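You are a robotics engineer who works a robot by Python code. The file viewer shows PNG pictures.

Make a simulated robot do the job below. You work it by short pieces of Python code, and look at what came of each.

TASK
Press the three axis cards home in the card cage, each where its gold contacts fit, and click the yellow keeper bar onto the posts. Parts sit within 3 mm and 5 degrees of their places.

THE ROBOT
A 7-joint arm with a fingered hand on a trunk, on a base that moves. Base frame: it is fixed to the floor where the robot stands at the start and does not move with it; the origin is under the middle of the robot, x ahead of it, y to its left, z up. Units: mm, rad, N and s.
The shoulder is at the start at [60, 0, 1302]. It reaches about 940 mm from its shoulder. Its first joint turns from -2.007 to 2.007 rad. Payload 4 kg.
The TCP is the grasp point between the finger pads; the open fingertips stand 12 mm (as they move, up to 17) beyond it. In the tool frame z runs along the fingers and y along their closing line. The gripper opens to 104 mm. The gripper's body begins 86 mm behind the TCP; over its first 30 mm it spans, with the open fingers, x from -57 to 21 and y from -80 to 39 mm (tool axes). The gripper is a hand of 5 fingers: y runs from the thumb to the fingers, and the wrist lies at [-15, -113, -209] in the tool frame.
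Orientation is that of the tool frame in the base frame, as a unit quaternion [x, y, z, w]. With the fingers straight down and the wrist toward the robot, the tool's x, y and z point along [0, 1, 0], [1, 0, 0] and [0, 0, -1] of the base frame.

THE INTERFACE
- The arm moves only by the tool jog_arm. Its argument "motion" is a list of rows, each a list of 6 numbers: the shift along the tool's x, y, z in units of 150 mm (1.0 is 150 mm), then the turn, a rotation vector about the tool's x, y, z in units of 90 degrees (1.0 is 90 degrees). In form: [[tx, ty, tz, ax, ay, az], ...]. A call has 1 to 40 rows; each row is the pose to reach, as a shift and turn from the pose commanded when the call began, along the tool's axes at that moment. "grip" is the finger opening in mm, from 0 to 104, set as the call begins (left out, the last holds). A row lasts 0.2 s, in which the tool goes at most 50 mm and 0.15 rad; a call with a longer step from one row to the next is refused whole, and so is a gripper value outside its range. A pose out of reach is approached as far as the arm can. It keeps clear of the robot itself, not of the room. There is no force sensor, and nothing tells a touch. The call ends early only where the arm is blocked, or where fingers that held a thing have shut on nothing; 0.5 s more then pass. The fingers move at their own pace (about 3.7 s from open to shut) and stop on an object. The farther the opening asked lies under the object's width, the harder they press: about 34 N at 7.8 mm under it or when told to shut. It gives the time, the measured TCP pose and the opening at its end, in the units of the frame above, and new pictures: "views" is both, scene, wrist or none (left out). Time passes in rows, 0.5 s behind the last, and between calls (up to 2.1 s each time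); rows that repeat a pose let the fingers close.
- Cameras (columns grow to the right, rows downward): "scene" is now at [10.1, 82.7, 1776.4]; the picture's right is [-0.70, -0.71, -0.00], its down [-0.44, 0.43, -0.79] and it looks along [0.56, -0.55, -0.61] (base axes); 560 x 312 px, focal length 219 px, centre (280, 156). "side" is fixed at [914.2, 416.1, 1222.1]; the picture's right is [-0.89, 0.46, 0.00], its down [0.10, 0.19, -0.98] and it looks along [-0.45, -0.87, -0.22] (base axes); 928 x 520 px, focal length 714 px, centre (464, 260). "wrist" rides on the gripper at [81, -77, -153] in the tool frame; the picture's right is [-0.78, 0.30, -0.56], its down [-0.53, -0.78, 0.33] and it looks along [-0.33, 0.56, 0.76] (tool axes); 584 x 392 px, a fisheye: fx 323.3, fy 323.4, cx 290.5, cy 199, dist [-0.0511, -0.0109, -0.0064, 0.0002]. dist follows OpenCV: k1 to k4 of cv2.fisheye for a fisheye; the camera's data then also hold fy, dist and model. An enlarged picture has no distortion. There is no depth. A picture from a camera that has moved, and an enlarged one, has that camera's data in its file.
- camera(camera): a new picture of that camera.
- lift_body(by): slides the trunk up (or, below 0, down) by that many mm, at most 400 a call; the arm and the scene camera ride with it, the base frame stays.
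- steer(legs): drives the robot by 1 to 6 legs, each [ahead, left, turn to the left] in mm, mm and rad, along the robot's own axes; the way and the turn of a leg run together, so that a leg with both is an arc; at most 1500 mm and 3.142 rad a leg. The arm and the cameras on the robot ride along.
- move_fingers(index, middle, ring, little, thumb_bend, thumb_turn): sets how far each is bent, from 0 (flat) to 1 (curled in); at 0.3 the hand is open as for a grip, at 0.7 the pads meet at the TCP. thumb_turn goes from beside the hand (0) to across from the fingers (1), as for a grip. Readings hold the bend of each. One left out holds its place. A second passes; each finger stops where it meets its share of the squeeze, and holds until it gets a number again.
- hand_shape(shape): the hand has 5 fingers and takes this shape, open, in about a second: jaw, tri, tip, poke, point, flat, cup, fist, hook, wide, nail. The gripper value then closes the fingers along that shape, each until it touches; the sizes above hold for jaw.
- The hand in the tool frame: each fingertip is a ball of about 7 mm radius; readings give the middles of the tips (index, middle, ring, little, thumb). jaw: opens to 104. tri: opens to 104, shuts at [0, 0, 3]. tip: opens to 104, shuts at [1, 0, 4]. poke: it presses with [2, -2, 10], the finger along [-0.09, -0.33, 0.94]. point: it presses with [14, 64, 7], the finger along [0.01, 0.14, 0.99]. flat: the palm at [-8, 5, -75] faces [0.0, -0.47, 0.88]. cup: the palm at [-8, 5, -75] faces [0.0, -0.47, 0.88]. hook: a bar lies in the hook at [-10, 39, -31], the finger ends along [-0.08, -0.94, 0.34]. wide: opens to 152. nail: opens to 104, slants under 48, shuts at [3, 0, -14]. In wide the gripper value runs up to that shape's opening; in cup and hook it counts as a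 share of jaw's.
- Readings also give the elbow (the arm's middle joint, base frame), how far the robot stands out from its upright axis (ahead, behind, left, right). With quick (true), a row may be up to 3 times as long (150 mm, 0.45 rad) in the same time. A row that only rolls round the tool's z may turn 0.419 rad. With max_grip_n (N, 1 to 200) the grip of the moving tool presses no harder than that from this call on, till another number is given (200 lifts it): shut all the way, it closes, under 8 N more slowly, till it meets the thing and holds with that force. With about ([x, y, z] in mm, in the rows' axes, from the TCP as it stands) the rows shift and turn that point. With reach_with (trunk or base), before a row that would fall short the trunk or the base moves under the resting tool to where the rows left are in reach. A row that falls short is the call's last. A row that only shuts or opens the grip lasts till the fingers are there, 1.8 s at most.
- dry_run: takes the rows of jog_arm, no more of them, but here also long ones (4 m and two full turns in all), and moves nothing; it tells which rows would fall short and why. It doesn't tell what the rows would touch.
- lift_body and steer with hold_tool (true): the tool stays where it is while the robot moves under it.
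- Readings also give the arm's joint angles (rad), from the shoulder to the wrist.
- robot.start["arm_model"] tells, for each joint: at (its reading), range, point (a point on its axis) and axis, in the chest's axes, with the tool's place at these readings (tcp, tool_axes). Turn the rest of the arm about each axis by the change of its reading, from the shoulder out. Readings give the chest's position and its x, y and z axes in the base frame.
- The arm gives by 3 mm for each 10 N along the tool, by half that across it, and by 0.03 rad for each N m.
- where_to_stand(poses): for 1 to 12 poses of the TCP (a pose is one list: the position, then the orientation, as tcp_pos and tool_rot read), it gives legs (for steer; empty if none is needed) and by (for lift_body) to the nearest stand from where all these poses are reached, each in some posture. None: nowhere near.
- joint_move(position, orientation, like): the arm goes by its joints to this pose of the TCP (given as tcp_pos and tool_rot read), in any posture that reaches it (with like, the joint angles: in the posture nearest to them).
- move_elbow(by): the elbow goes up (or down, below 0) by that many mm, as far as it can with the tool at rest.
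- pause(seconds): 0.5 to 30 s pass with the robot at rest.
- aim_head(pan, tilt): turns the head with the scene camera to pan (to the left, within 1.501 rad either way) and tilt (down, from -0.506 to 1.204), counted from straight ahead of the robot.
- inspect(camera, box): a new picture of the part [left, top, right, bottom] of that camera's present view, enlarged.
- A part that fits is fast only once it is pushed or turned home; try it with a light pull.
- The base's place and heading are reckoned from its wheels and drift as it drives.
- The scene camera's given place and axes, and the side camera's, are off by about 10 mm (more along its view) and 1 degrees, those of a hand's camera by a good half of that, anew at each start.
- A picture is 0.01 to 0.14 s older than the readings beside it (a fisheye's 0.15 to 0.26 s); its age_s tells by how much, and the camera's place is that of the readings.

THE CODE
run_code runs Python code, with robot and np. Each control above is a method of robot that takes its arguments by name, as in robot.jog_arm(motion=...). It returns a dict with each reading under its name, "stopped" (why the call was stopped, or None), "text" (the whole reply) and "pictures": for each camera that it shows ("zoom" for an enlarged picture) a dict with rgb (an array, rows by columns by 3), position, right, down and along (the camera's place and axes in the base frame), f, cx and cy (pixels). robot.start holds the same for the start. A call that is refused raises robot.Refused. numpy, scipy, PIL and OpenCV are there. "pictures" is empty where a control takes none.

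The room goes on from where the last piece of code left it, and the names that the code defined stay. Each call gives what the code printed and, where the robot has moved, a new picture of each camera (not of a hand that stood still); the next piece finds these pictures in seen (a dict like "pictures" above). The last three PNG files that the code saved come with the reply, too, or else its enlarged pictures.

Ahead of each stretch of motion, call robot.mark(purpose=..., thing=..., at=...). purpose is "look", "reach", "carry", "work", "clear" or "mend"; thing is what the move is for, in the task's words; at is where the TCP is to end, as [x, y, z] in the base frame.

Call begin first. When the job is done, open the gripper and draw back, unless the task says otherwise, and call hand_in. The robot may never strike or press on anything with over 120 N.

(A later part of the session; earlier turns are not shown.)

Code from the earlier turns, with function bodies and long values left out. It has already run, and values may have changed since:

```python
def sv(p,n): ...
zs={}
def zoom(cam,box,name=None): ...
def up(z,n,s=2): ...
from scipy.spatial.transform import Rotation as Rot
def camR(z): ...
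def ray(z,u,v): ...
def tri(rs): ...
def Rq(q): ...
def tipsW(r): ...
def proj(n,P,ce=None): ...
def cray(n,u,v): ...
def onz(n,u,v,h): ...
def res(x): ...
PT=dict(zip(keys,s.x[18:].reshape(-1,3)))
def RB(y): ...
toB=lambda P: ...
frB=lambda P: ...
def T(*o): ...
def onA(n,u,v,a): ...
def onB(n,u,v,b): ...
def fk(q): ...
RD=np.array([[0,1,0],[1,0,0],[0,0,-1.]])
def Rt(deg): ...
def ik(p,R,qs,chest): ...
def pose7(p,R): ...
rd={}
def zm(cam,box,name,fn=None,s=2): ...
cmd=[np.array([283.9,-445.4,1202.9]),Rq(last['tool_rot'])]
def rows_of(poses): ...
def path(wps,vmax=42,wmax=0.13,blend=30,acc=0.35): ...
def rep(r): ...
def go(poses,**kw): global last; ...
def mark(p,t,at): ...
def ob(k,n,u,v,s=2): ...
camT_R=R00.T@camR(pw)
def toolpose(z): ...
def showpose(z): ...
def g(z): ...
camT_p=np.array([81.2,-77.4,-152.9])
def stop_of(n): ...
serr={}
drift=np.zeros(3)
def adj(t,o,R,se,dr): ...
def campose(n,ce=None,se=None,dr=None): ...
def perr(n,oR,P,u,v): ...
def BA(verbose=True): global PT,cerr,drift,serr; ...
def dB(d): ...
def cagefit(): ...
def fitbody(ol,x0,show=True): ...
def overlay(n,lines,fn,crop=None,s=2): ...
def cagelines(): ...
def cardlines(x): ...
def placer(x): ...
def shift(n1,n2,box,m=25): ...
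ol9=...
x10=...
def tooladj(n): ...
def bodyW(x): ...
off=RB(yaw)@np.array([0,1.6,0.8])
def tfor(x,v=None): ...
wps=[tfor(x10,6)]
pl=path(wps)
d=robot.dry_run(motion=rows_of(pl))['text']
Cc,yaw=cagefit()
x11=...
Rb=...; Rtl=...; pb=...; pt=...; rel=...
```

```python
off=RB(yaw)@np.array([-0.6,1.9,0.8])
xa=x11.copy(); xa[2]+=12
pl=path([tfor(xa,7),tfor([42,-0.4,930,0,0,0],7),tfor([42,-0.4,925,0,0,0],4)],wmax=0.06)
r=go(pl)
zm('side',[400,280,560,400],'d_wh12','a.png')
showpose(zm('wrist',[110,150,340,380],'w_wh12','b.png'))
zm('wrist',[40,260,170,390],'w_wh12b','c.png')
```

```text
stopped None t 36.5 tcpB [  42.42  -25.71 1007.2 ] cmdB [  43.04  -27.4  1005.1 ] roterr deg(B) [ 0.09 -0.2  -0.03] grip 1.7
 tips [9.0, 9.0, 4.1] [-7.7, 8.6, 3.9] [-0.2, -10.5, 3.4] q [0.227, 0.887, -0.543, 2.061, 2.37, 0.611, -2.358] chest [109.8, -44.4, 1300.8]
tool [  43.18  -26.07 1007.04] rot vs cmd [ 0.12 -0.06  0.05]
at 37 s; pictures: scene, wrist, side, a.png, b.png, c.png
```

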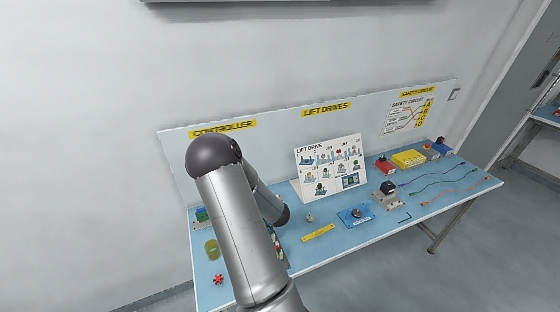

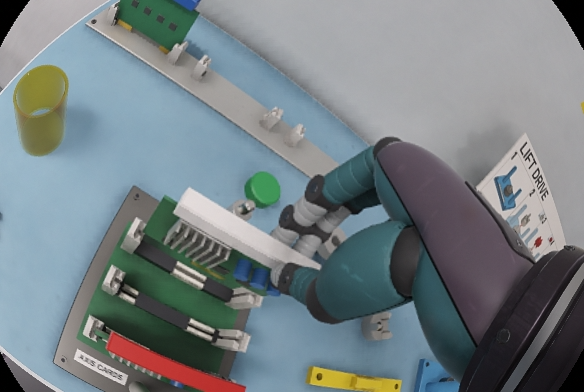

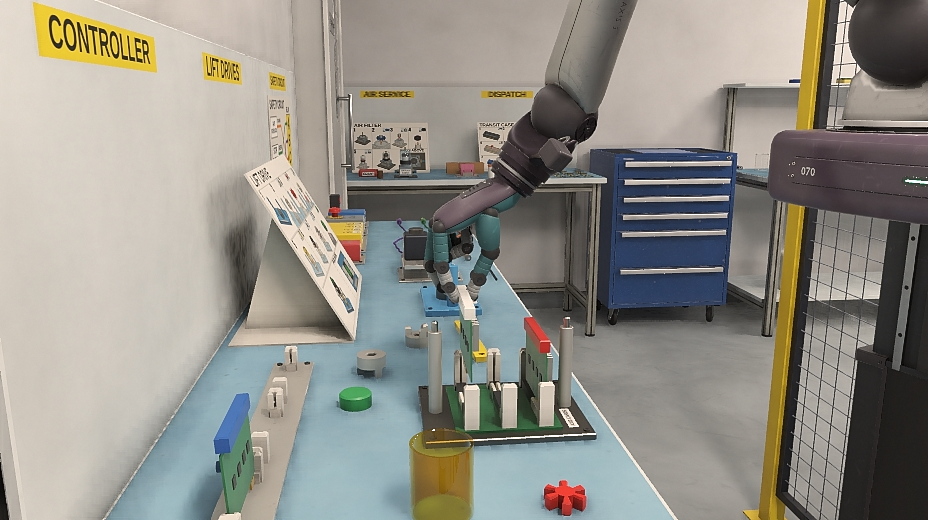

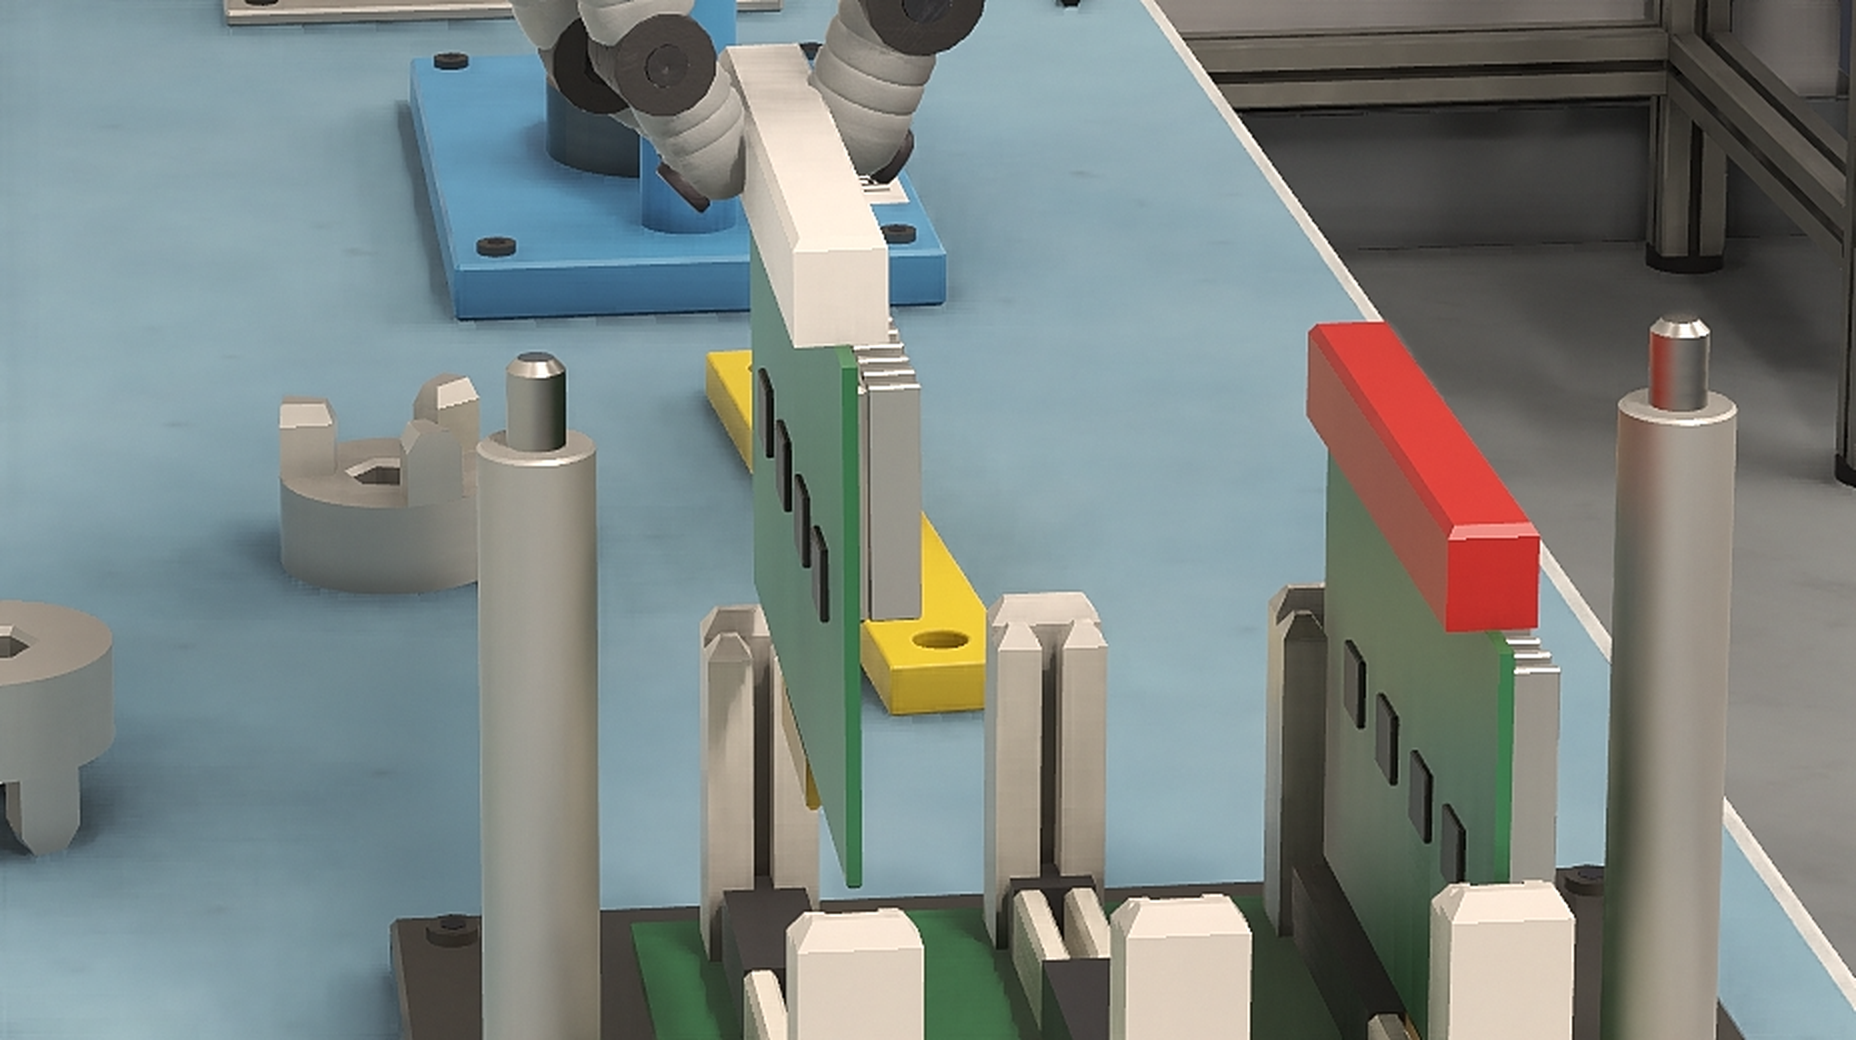

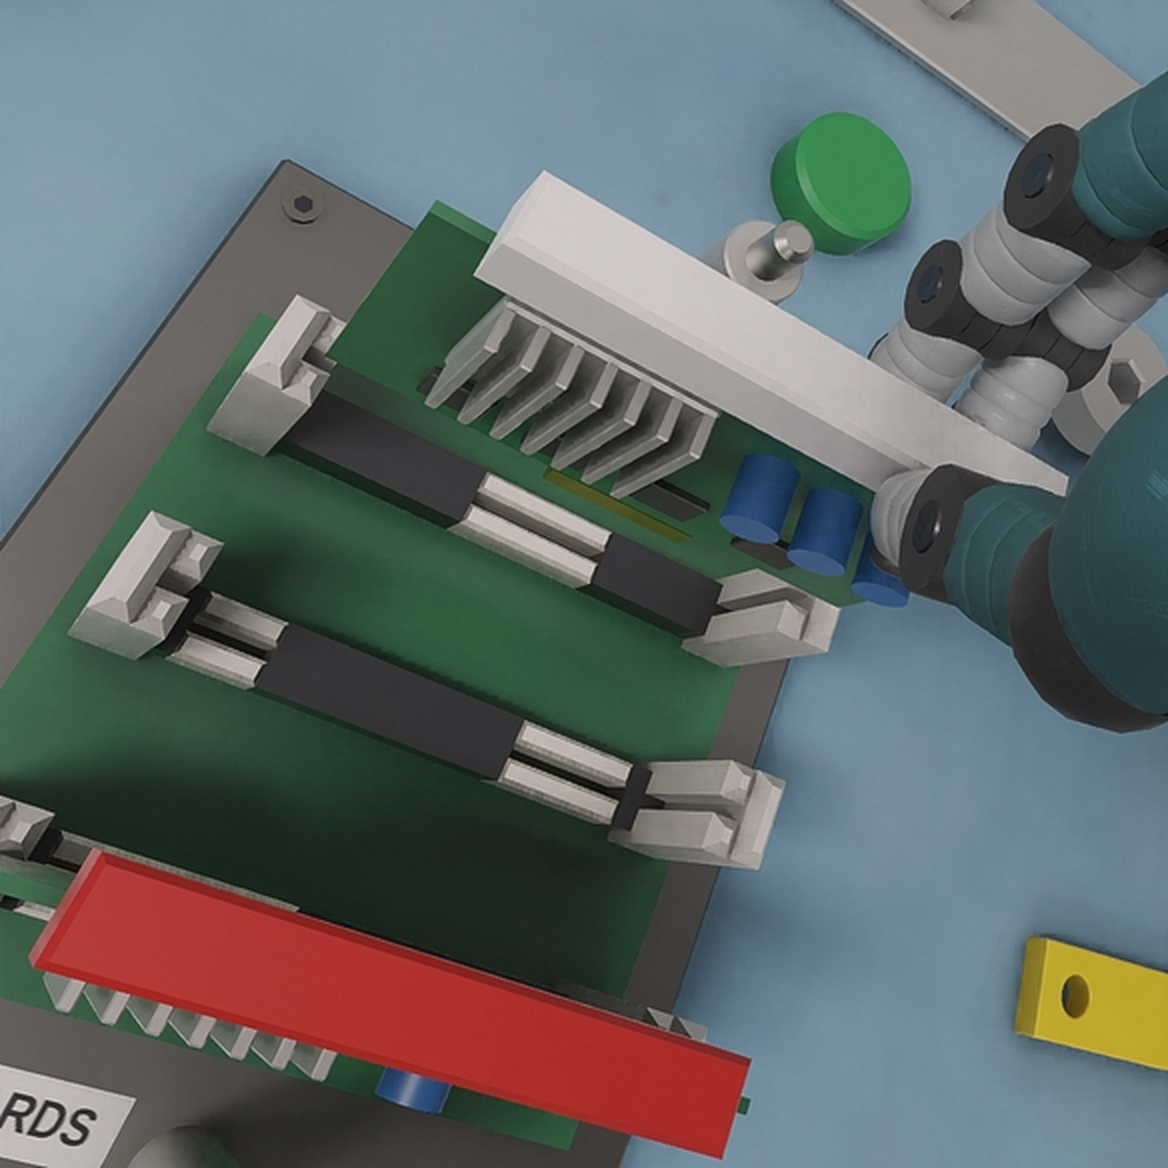

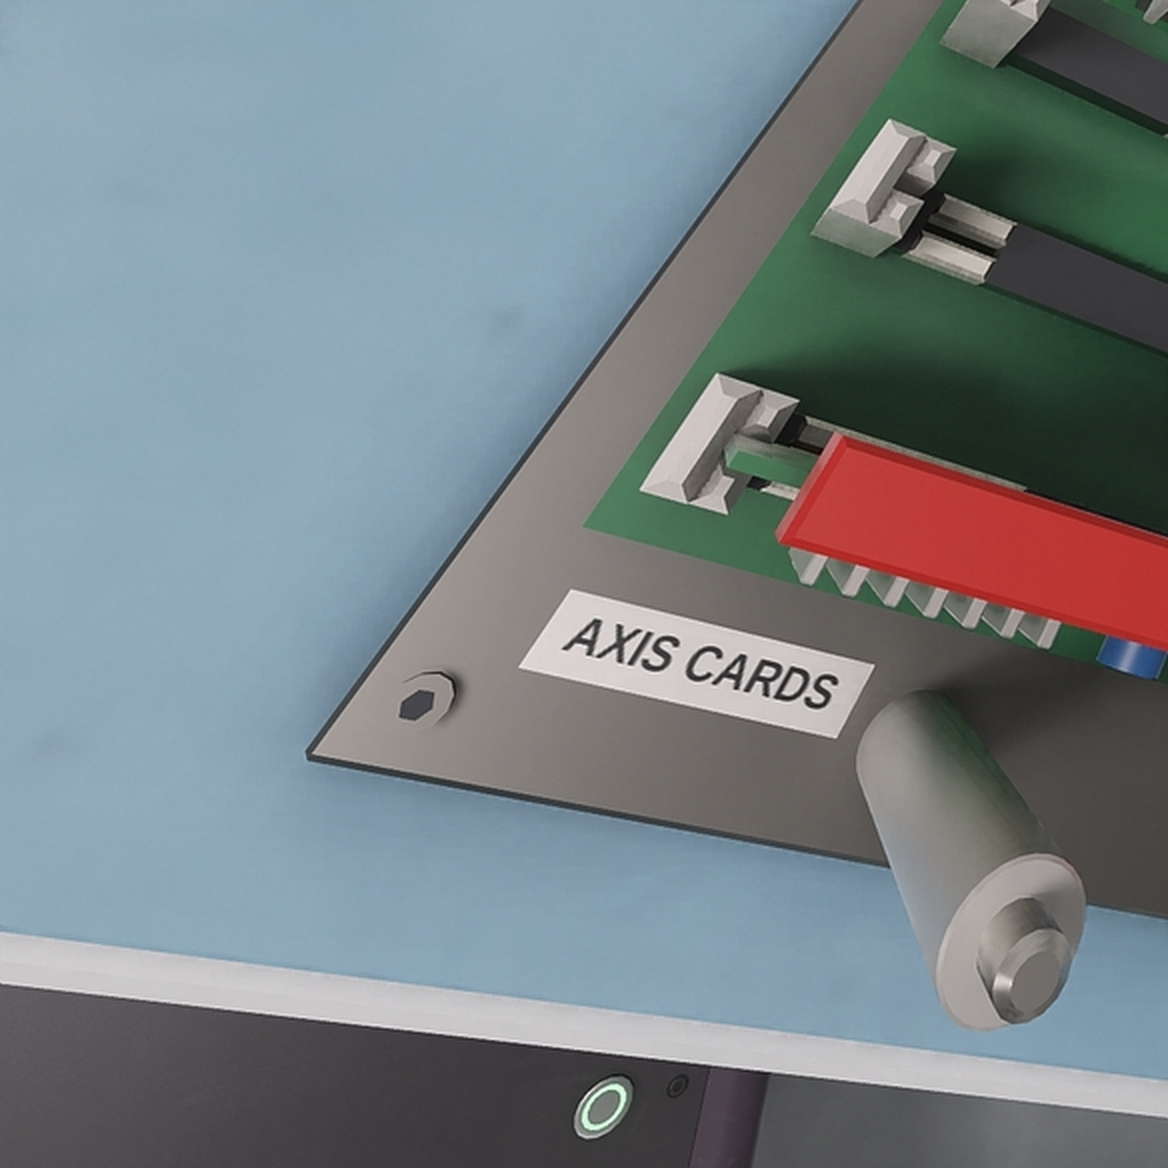

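```python
ob('cFL','w_wh12',303,204); ob('pF','w_wh12',796,238); ob('hL','w_wh12',1075,996); ob('cNL','w_wh12b',416,705); ob('pN','w_wh12b',1034,980)
BA(False)
x12=fitbody([('w_wh12',437,199,(1,55,70)),('w_wh12',326,354,(-1,55,0)),('w_wh12',843,607,(-1,-55,0)),('w_wh12',474,273,(-6,46,70)),
('d_wh12',841,367,(1,55,70)),('d_wh12',857,367,(-1,55,70)),('d_wh12',796,347,(6,46,70)),('d_wh12',889,343,(-6,46,70)),('d_wh12',728,47,(5,-45,84)),('d_wh12',798,44,(-5,-45,84)),('d_wh12',754,581,(1,-55,0)),('d_wh12',846,887,(1,55,0)),('d_wh12',862,886,(-1,55,0))],[42,0,926,0,0,0])
print(np.array(cardlines(x12)[0][0]), toB(cagefit()[0]))
pt,Rtl=tooladj('w_wh12'); print('actual-cmd',toB(pt)-toB(cmd[0]),np.degrees(Rot.from_matrix(Rtl@cmd[1].T).as_rotvec())@RB(yaw))
```

```text
pose (bench) [ 41.85  -2.86 925.25  -1.49   0.52  -0.04] res [0.23 0.51 0.83 0.41 0.05 0.09 0.36 0.21 0.62 0.54 0.32 0.37 0.43]
[[ 42.52  53.94 993.79]
 [ 41.88  52.12 923.82]
 [ 41.82 -57.84 926.67]
 [ 42.46 -56.02 996.65]] [ 0.08 -0.08  0.  ]
actual-cmd [-0.18  1.56  1.57] [ 0.05 -0.04  0.12]
at 37 s; pictures: none, as the robot has not moved
```

```python
xx=x12.copy(); xx[4]=0.3
pc=placer(xx)
mark('carry','white axis card',pc([42,0,882])[0])
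r=go(path([pc([41.95,-0.3,925],1),pc([41.95,-0.3,916],3)],wmax=0.02))
zm('side',[400,290,560,410],'d_wh13','a.png')
showpose(zm('wrist',[110,150,340,380],'w_wh13','b.png'))
```

```text
stopped None t 38.3 tcpB [ 42.79 -24.17 995.7 ] cmdB [ 42.74 -26.91 995.2 ] roterr deg(B) [0.16 0.11 0.05] grip 1.7
 tips [9.0, 9.0, 4.1] [-7.7, 8.6, 3.9] [-1.6, -11.8, 2.4] q [0.251, 0.918, -0.531, 2.049, 2.368, 0.646, -2.349] chest [109.8, -44.4, 1300.8]
tool [ 42.94 -25.76 996.7 ] rot vs cmd [0.19 0.16 0.1 ]
at 38 s; pictures: scene, wrist, side, a.png, b.png
```

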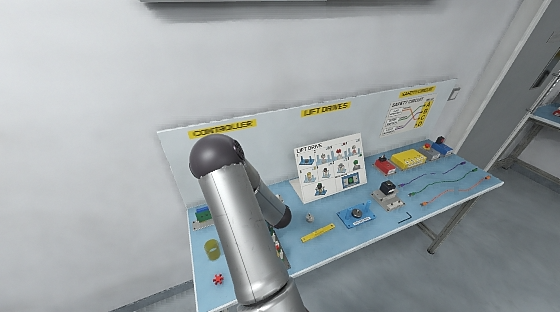

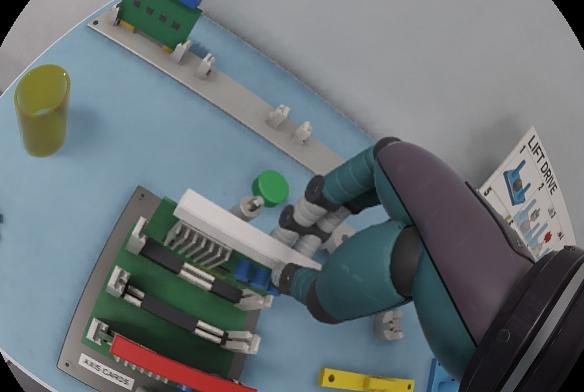

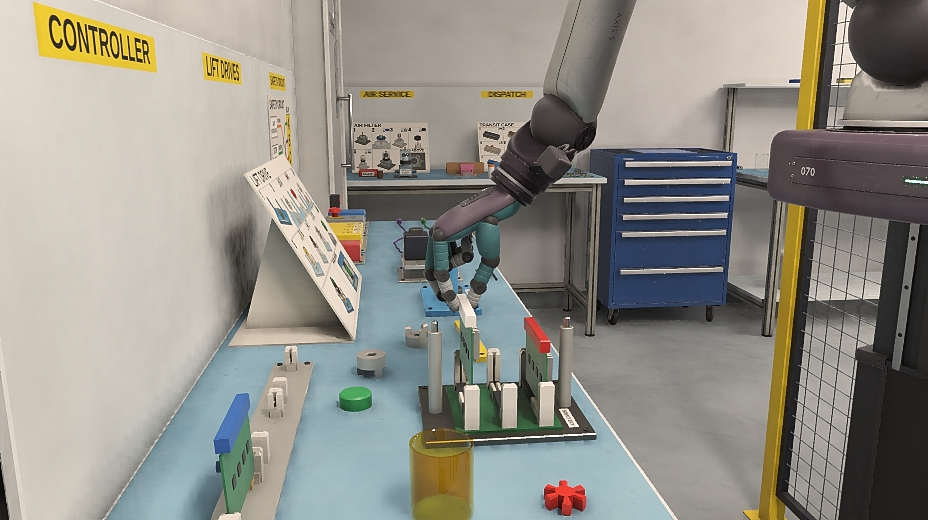

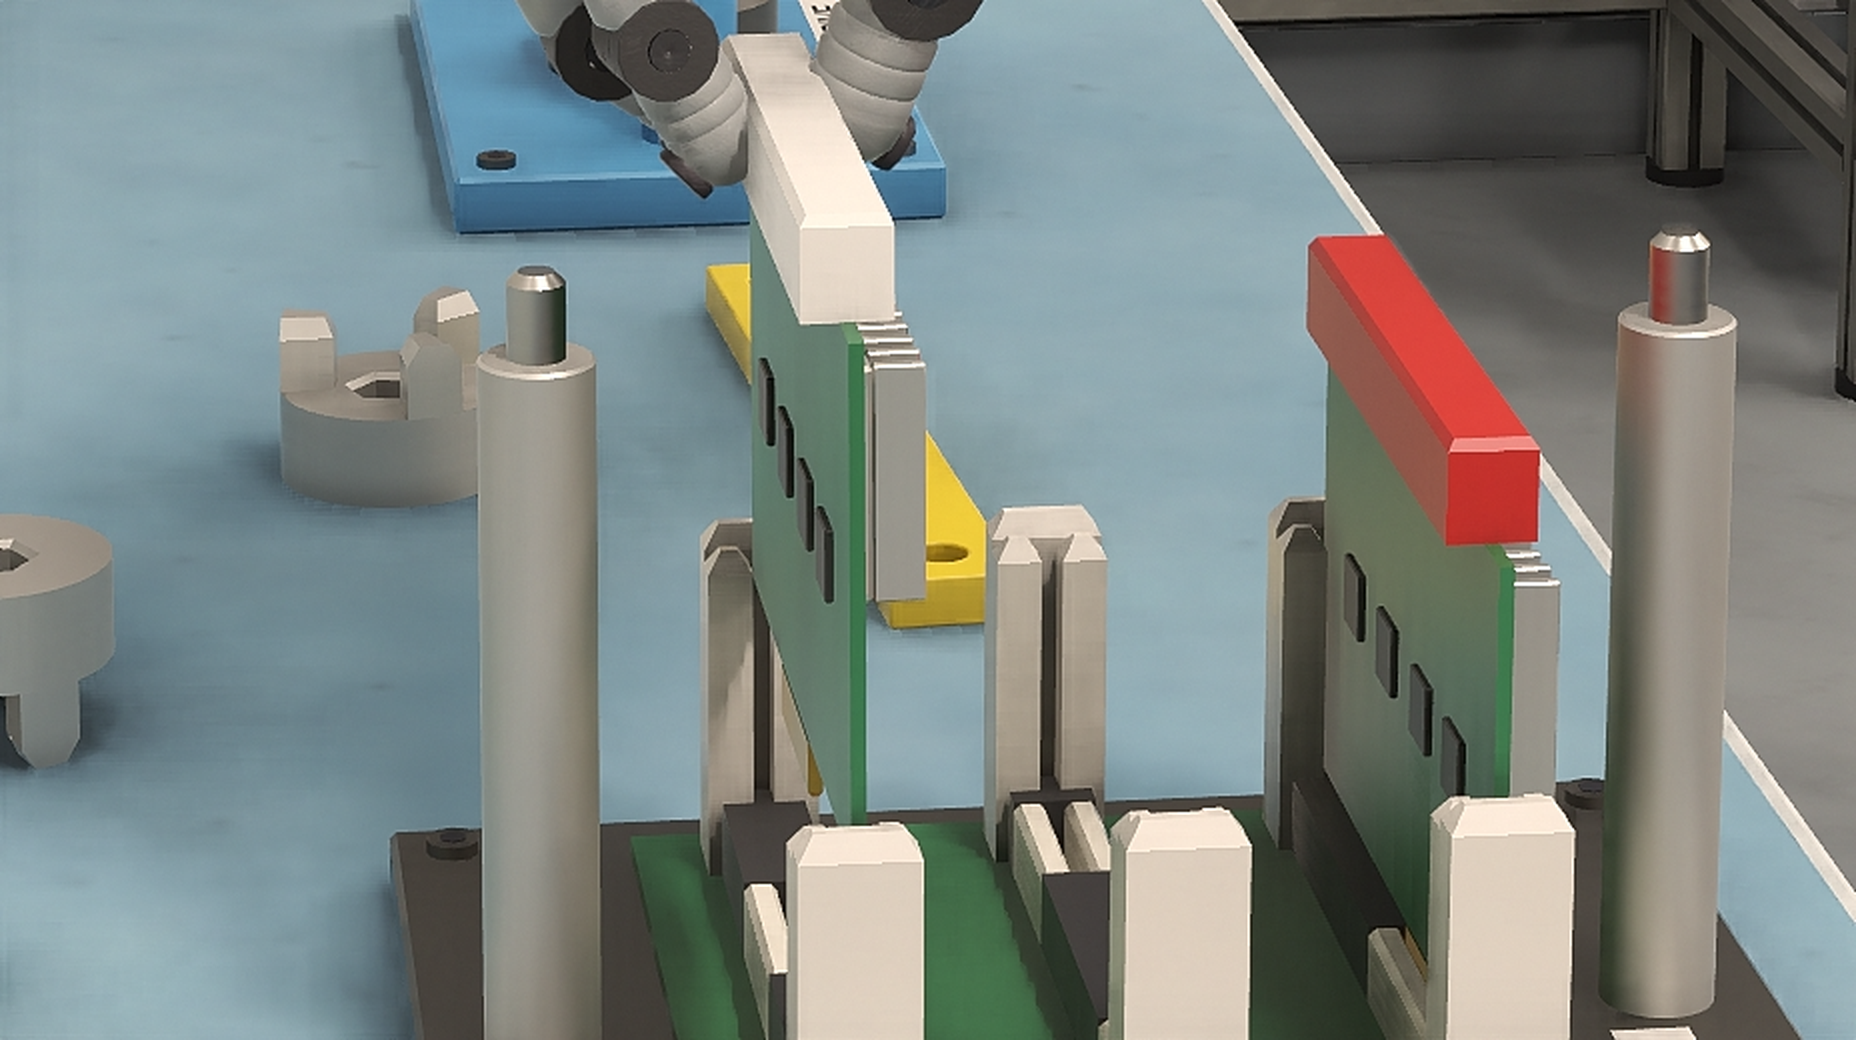

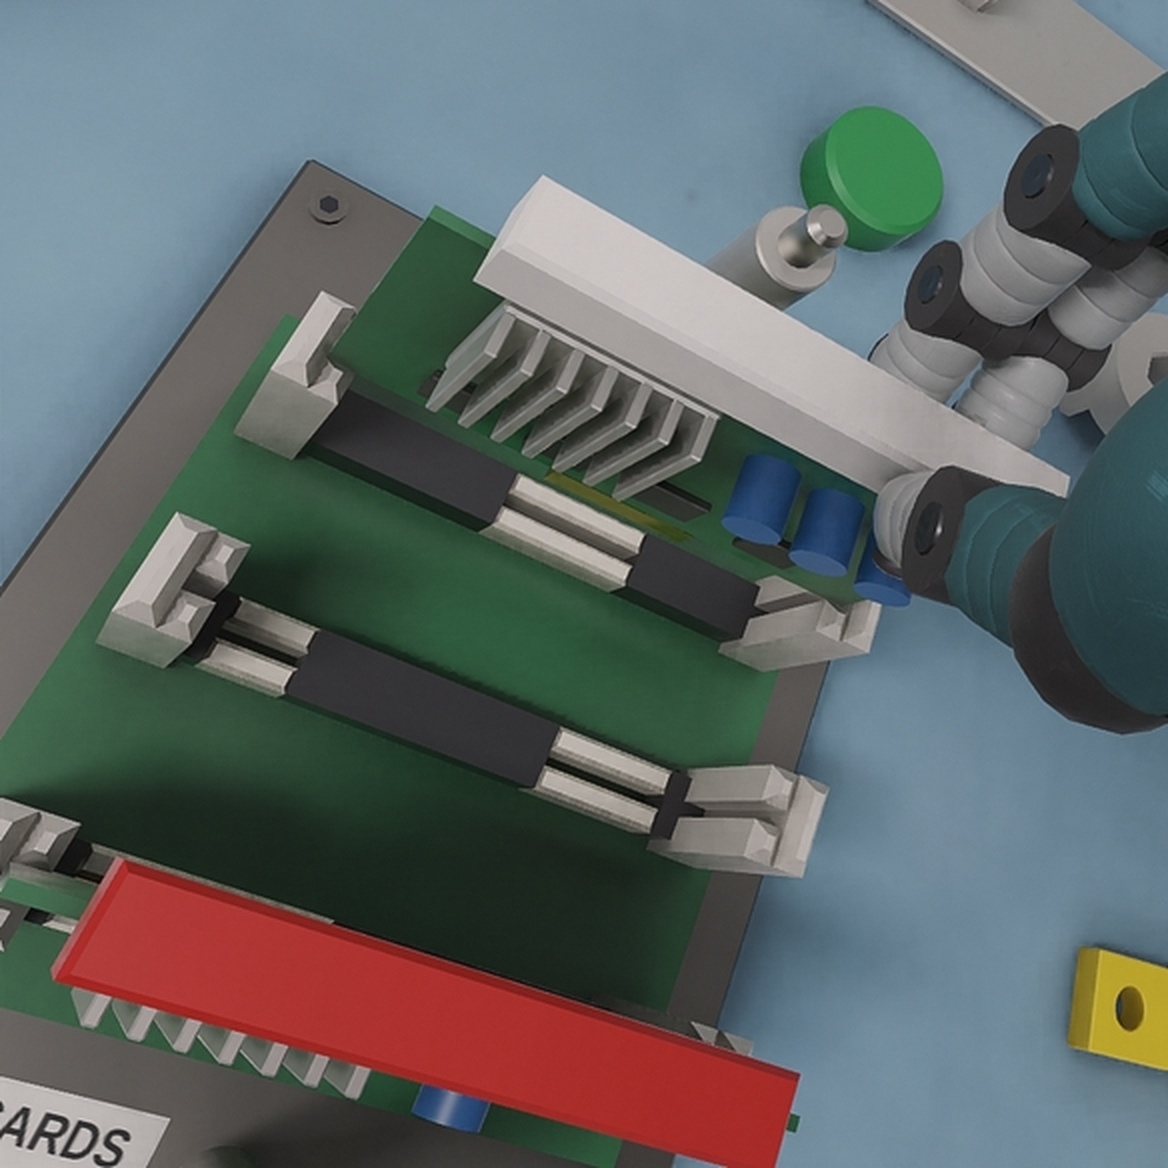

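```python
mark('work','white axis card',pc([42,0,882.5])[0])
r=go(path([pc([41.9,-0.1,893],7),pc([41.9,-0.1,877],4)]))
zm('side',[400,310,560,430],'d_wh14','a.png')
showpose(zm('wrist',[110,150,340,380],'w_wh14','b.png'))
zm('side',[440,365,500,420],'d_wh14z','c.png')
```

```text
stopped None t 40.8 tcpB [ 43.19 -25.2  962.  ] cmdB [ 42.69 -26.71 956.2 ] roterr deg(B) [ 0.06 -0.23 -0.11] grip 2.0
 tips [8.5, 7.8, 4.4] [-7.7, 8.6, 3.9] [-1.6, -11.8, 2.4] q [0.248, 1.035, -0.524, 2.009, 2.463, 0.707, -2.393] chest [110.2, -43.7, 1301.7]
tool [ 43.62 -25.08 962.19] rot vs cmd [ 0.21 -0.15 -0.  ]
at 41 s; pictures: scene, wrist, side, a.png, b.png, c.png
```

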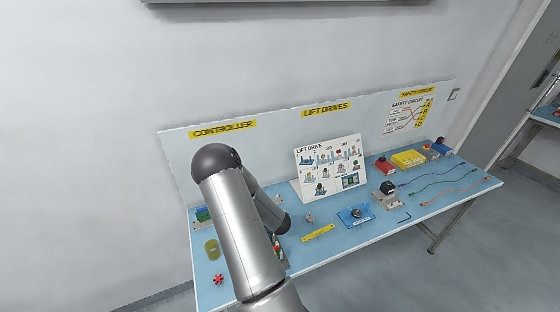

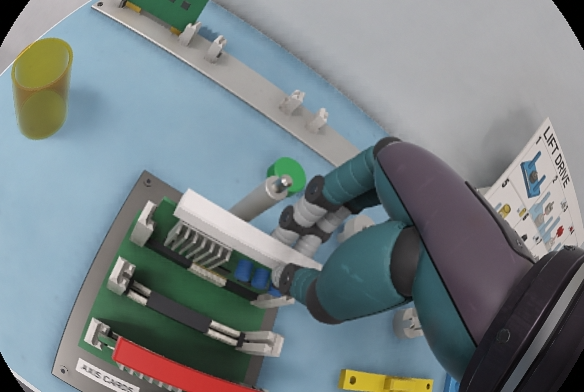

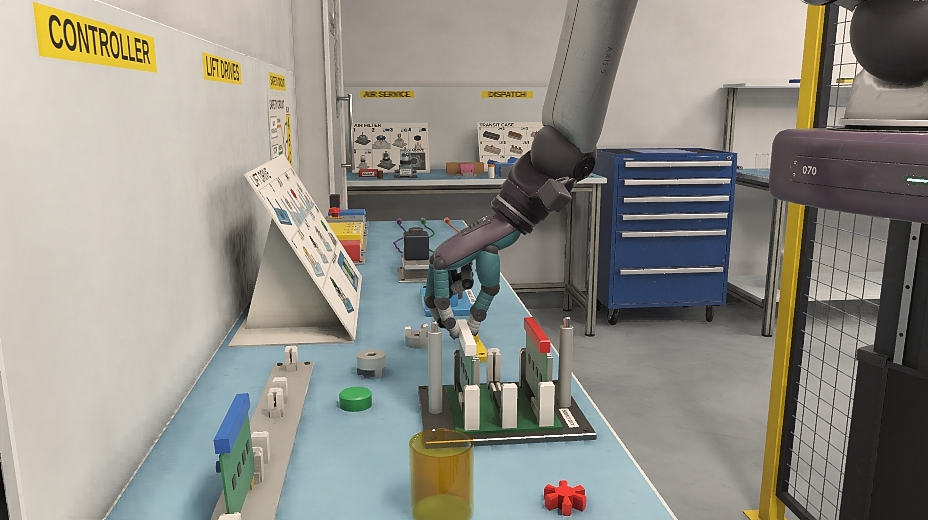

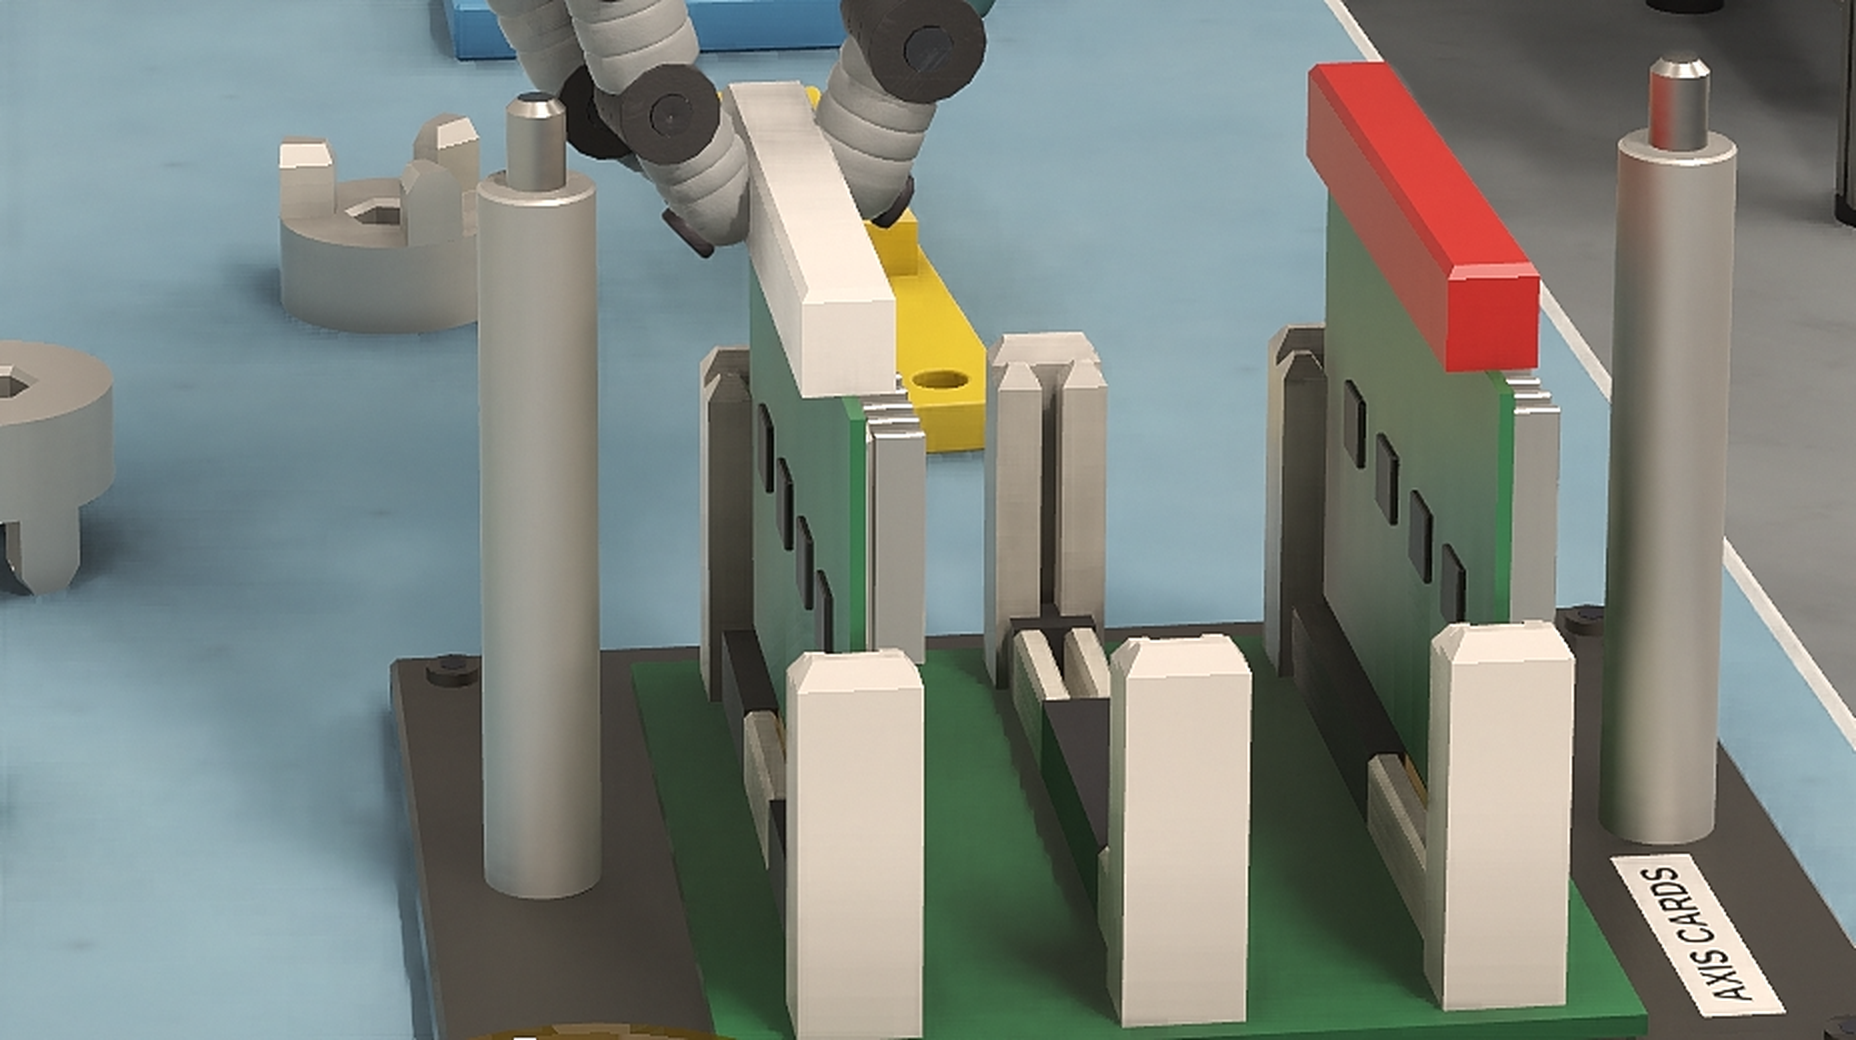

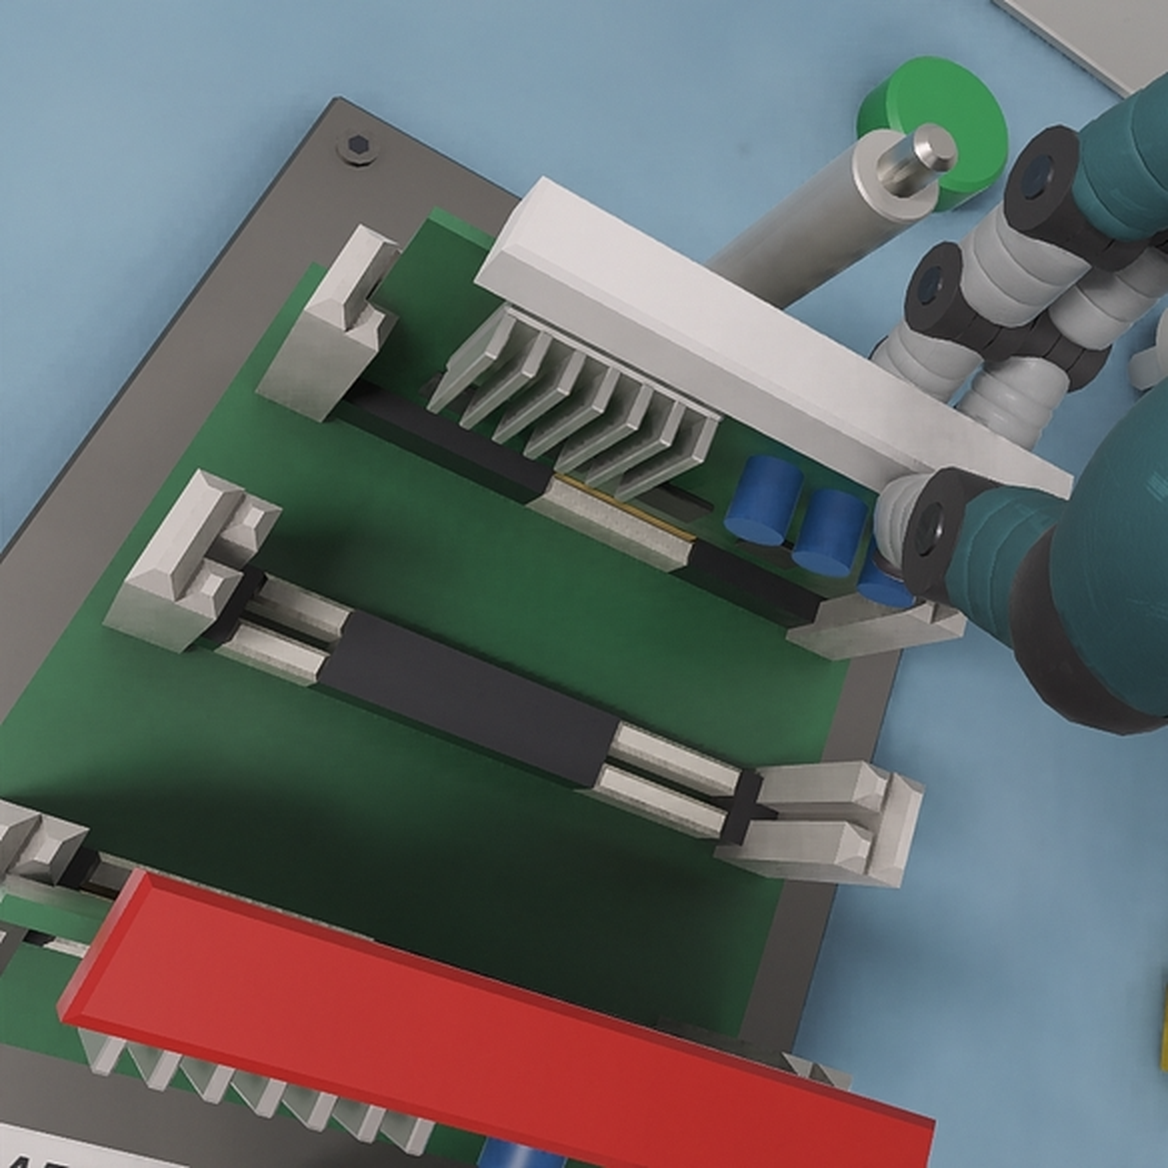

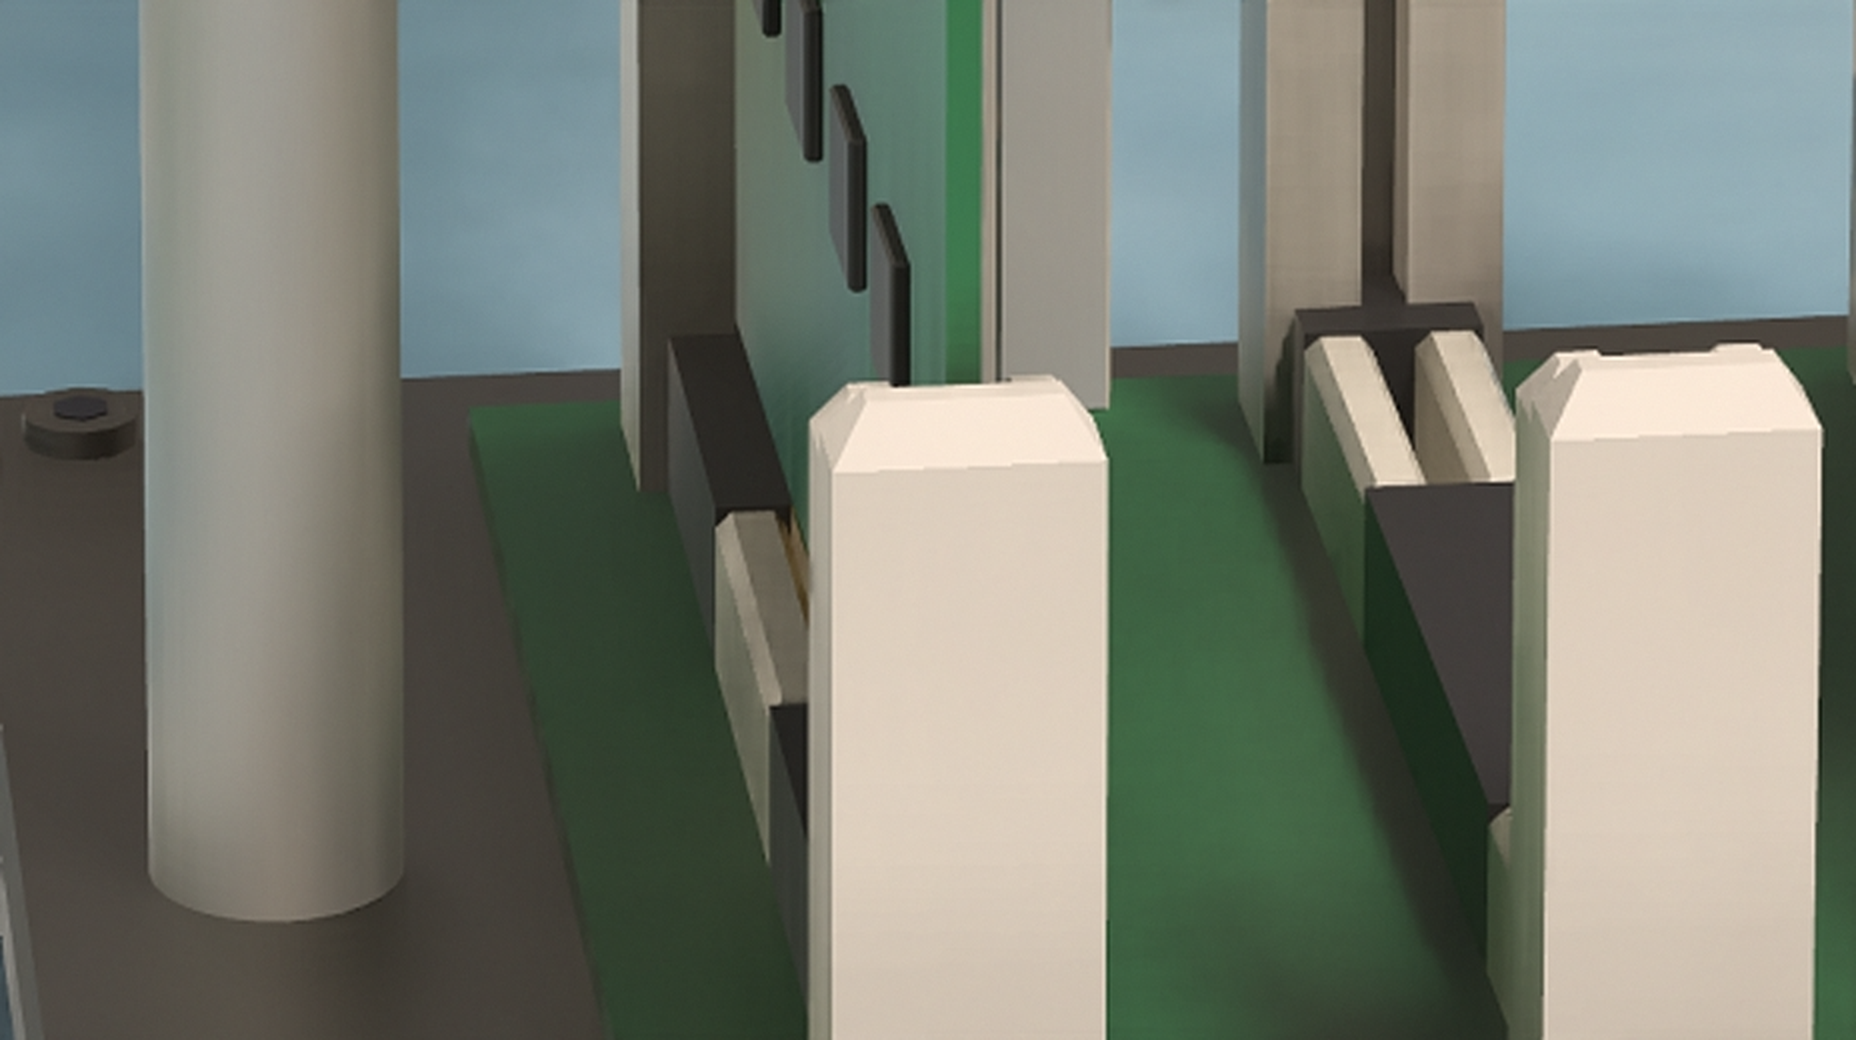

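```python
print('white',onB('d_wh14',857/2,419/2,55),onB('d_wh14',765/2,84/2,-45),'red',onB('d_wh14',1506/2,392/2,55),onB('d_wh14',1350/2,64/2,-45))
r=go(path([pc([41.9,-0.1,884.2],4)]))
zm('side',[400,310,560,430],'d_wh15'); zm('side',[440,365,500,420],'d_wh15z')
print('card moved (right, up) mm',shift('d_wh14','d_wh15',(795,290,900,440)),shift('d_wh14z','d_wh15z',(770,20,930,360)),'finger',shift('d_wh14','d_wh15',(625,70,715,160)))
print('far end',shift('d_wh14','d_wh15',(730,70,810,110),6))
```

```text
white [ 41.6   55.   953.03] [ 42.32 -45.   966.49] red [-41.75  55.   953.21] [-41.64 -45.   966.55]
stopped None t 42.3 tcpB [ 42.04 -25.   963.2 ] cmdB [ 42.69 -26.71 963.4 ] roterr deg(B) [0.16 0.11 0.05] grip 1.7
 tips [8.5, 7.8, 4.4] [-7.7, 8.6, 3.9] [-1.6, -11.8, 2.4] q [0.246, 1.03, -0.527, 2.014, 2.456, 0.703, -2.388] chest [111.3, -43.5, 1301.2]
card moved (right, up) mm (array([ 0.02, -0.02]), 0.992) (array([ 0.01, -0.  ]), 0.993) finger (array([-0.04,  0.61]), 0.95)
far end (array([0.02, 0.02]), 0.987)
at 42 s; pictures: scene, wrist, side, 098_zoom.png, 099_zoom.png
```

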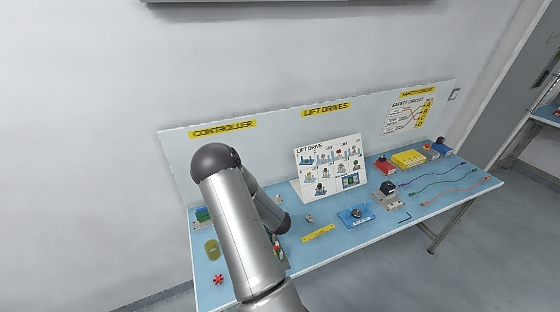

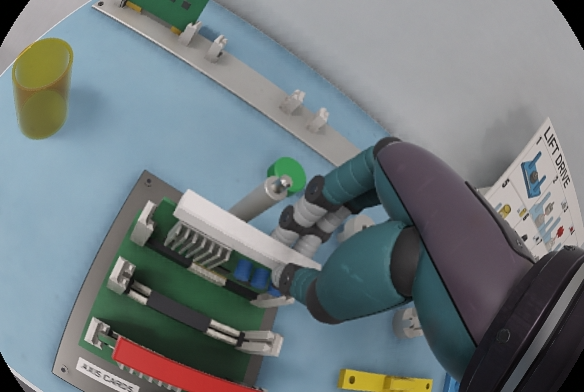

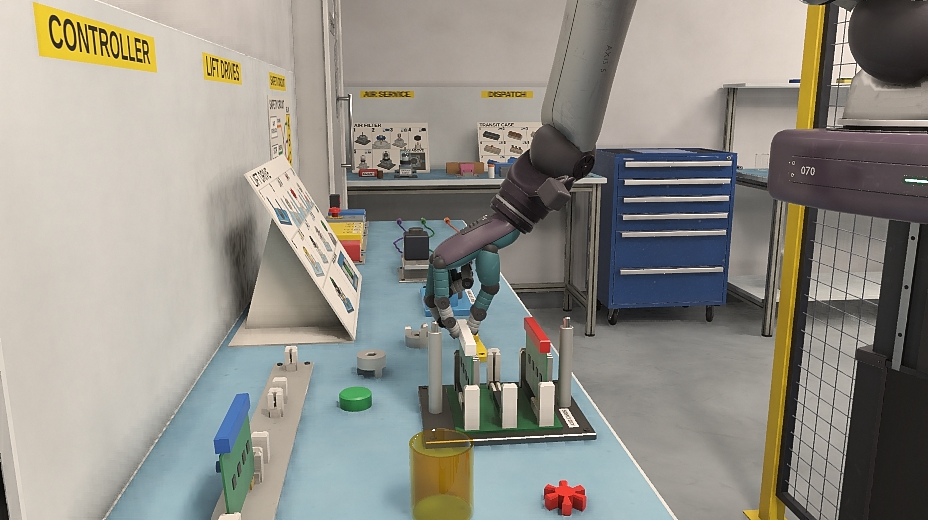

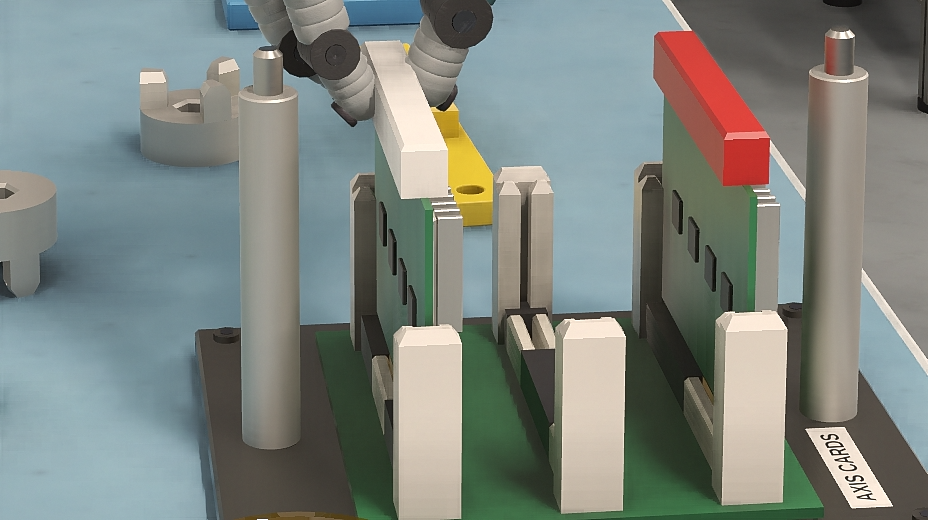

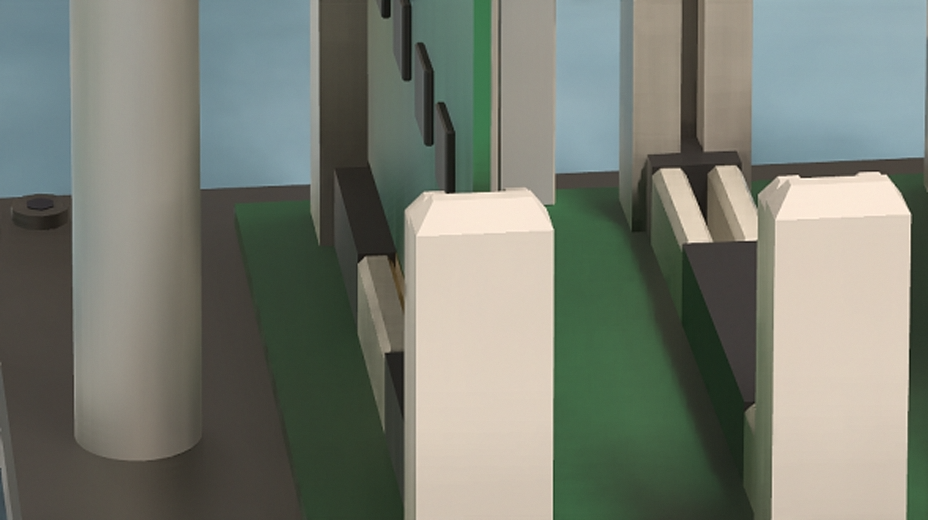

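```python
bc=toB((PT['blTNL']+PT['blTFR'])/2); ra=toB((PT['rNR']+PT['rFR'])/2)[0]+toB(PT['rNL'])[0]-toB(PT['rNR'])[0]; print(bc,ra)
R0=Rt(0); tgt=np.array([ra+0.6,bc[1]-2,957.0])
mark('clear','white axis card',frB([42,-27,1008]))
r=go([(cmd[0],cmd[1])],grip=20)
showpose(robot.camera(camera='wrist')['pictures']['wrist'])
mark('reach','blue axis card',frB(tgt))
r=go(path([(frB([42,-28,1010]),cmd[1],26),(frB([140,70,1020]),R0),(frB([tgt[0],tgt[1],1002]),R0),(frB(tgt),R0,16)]),grip=28)
zm('side',[150,340,330,510],'d_bl16','a.png')
showpose(zm('wrist',[140,140,380,370],'w_bl16','b.png'))
```

```text
[268.54 189.42 959.97] 265.46885361763316
stopped None t 43.8 tcpB [ 41.88 -26.55 963.7 ] cmdB [ 42.69 -26.71 963.4 ] roterr deg(B) [0.16 0.11 0.05] grip 21.8
 tips [9.2, 17.3, 4.2] [-9.8, 17.1, 3.7] [0.4, -18.1, 3.9] q [0.248, 1.026, -0.527, 2.014, 2.449, 0.702, -2.386] chest [111.0, -43.5, 1301.3]
tool [ 42.56 -25.04 965.2 ] rot vs cmd [0.25 0.24 0.08]
stopped None t 47.3 tcpB [266.47 190.87 959.  ] cmdB [266.07 187.42 957.  ] roterr deg(B) [ 0.03 -0.16 -0.07] grip 28.4
 tips [9.7, 20.2, 3.9] [-8.4, 20.9, 3.5] [0.1, -22.1, 2.9] q [0.258, 1.213, 0.094, 1.187, 2.107, -0.18, -2.056] chest [113.3, -43.6, 1303.5]
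tool [265.78 190.94 957.1 ] rot vs cmd [ 0.05 -0.05 -0.07]
at 47 s; pictures: scene, wrist, side, a.png, b.png
```

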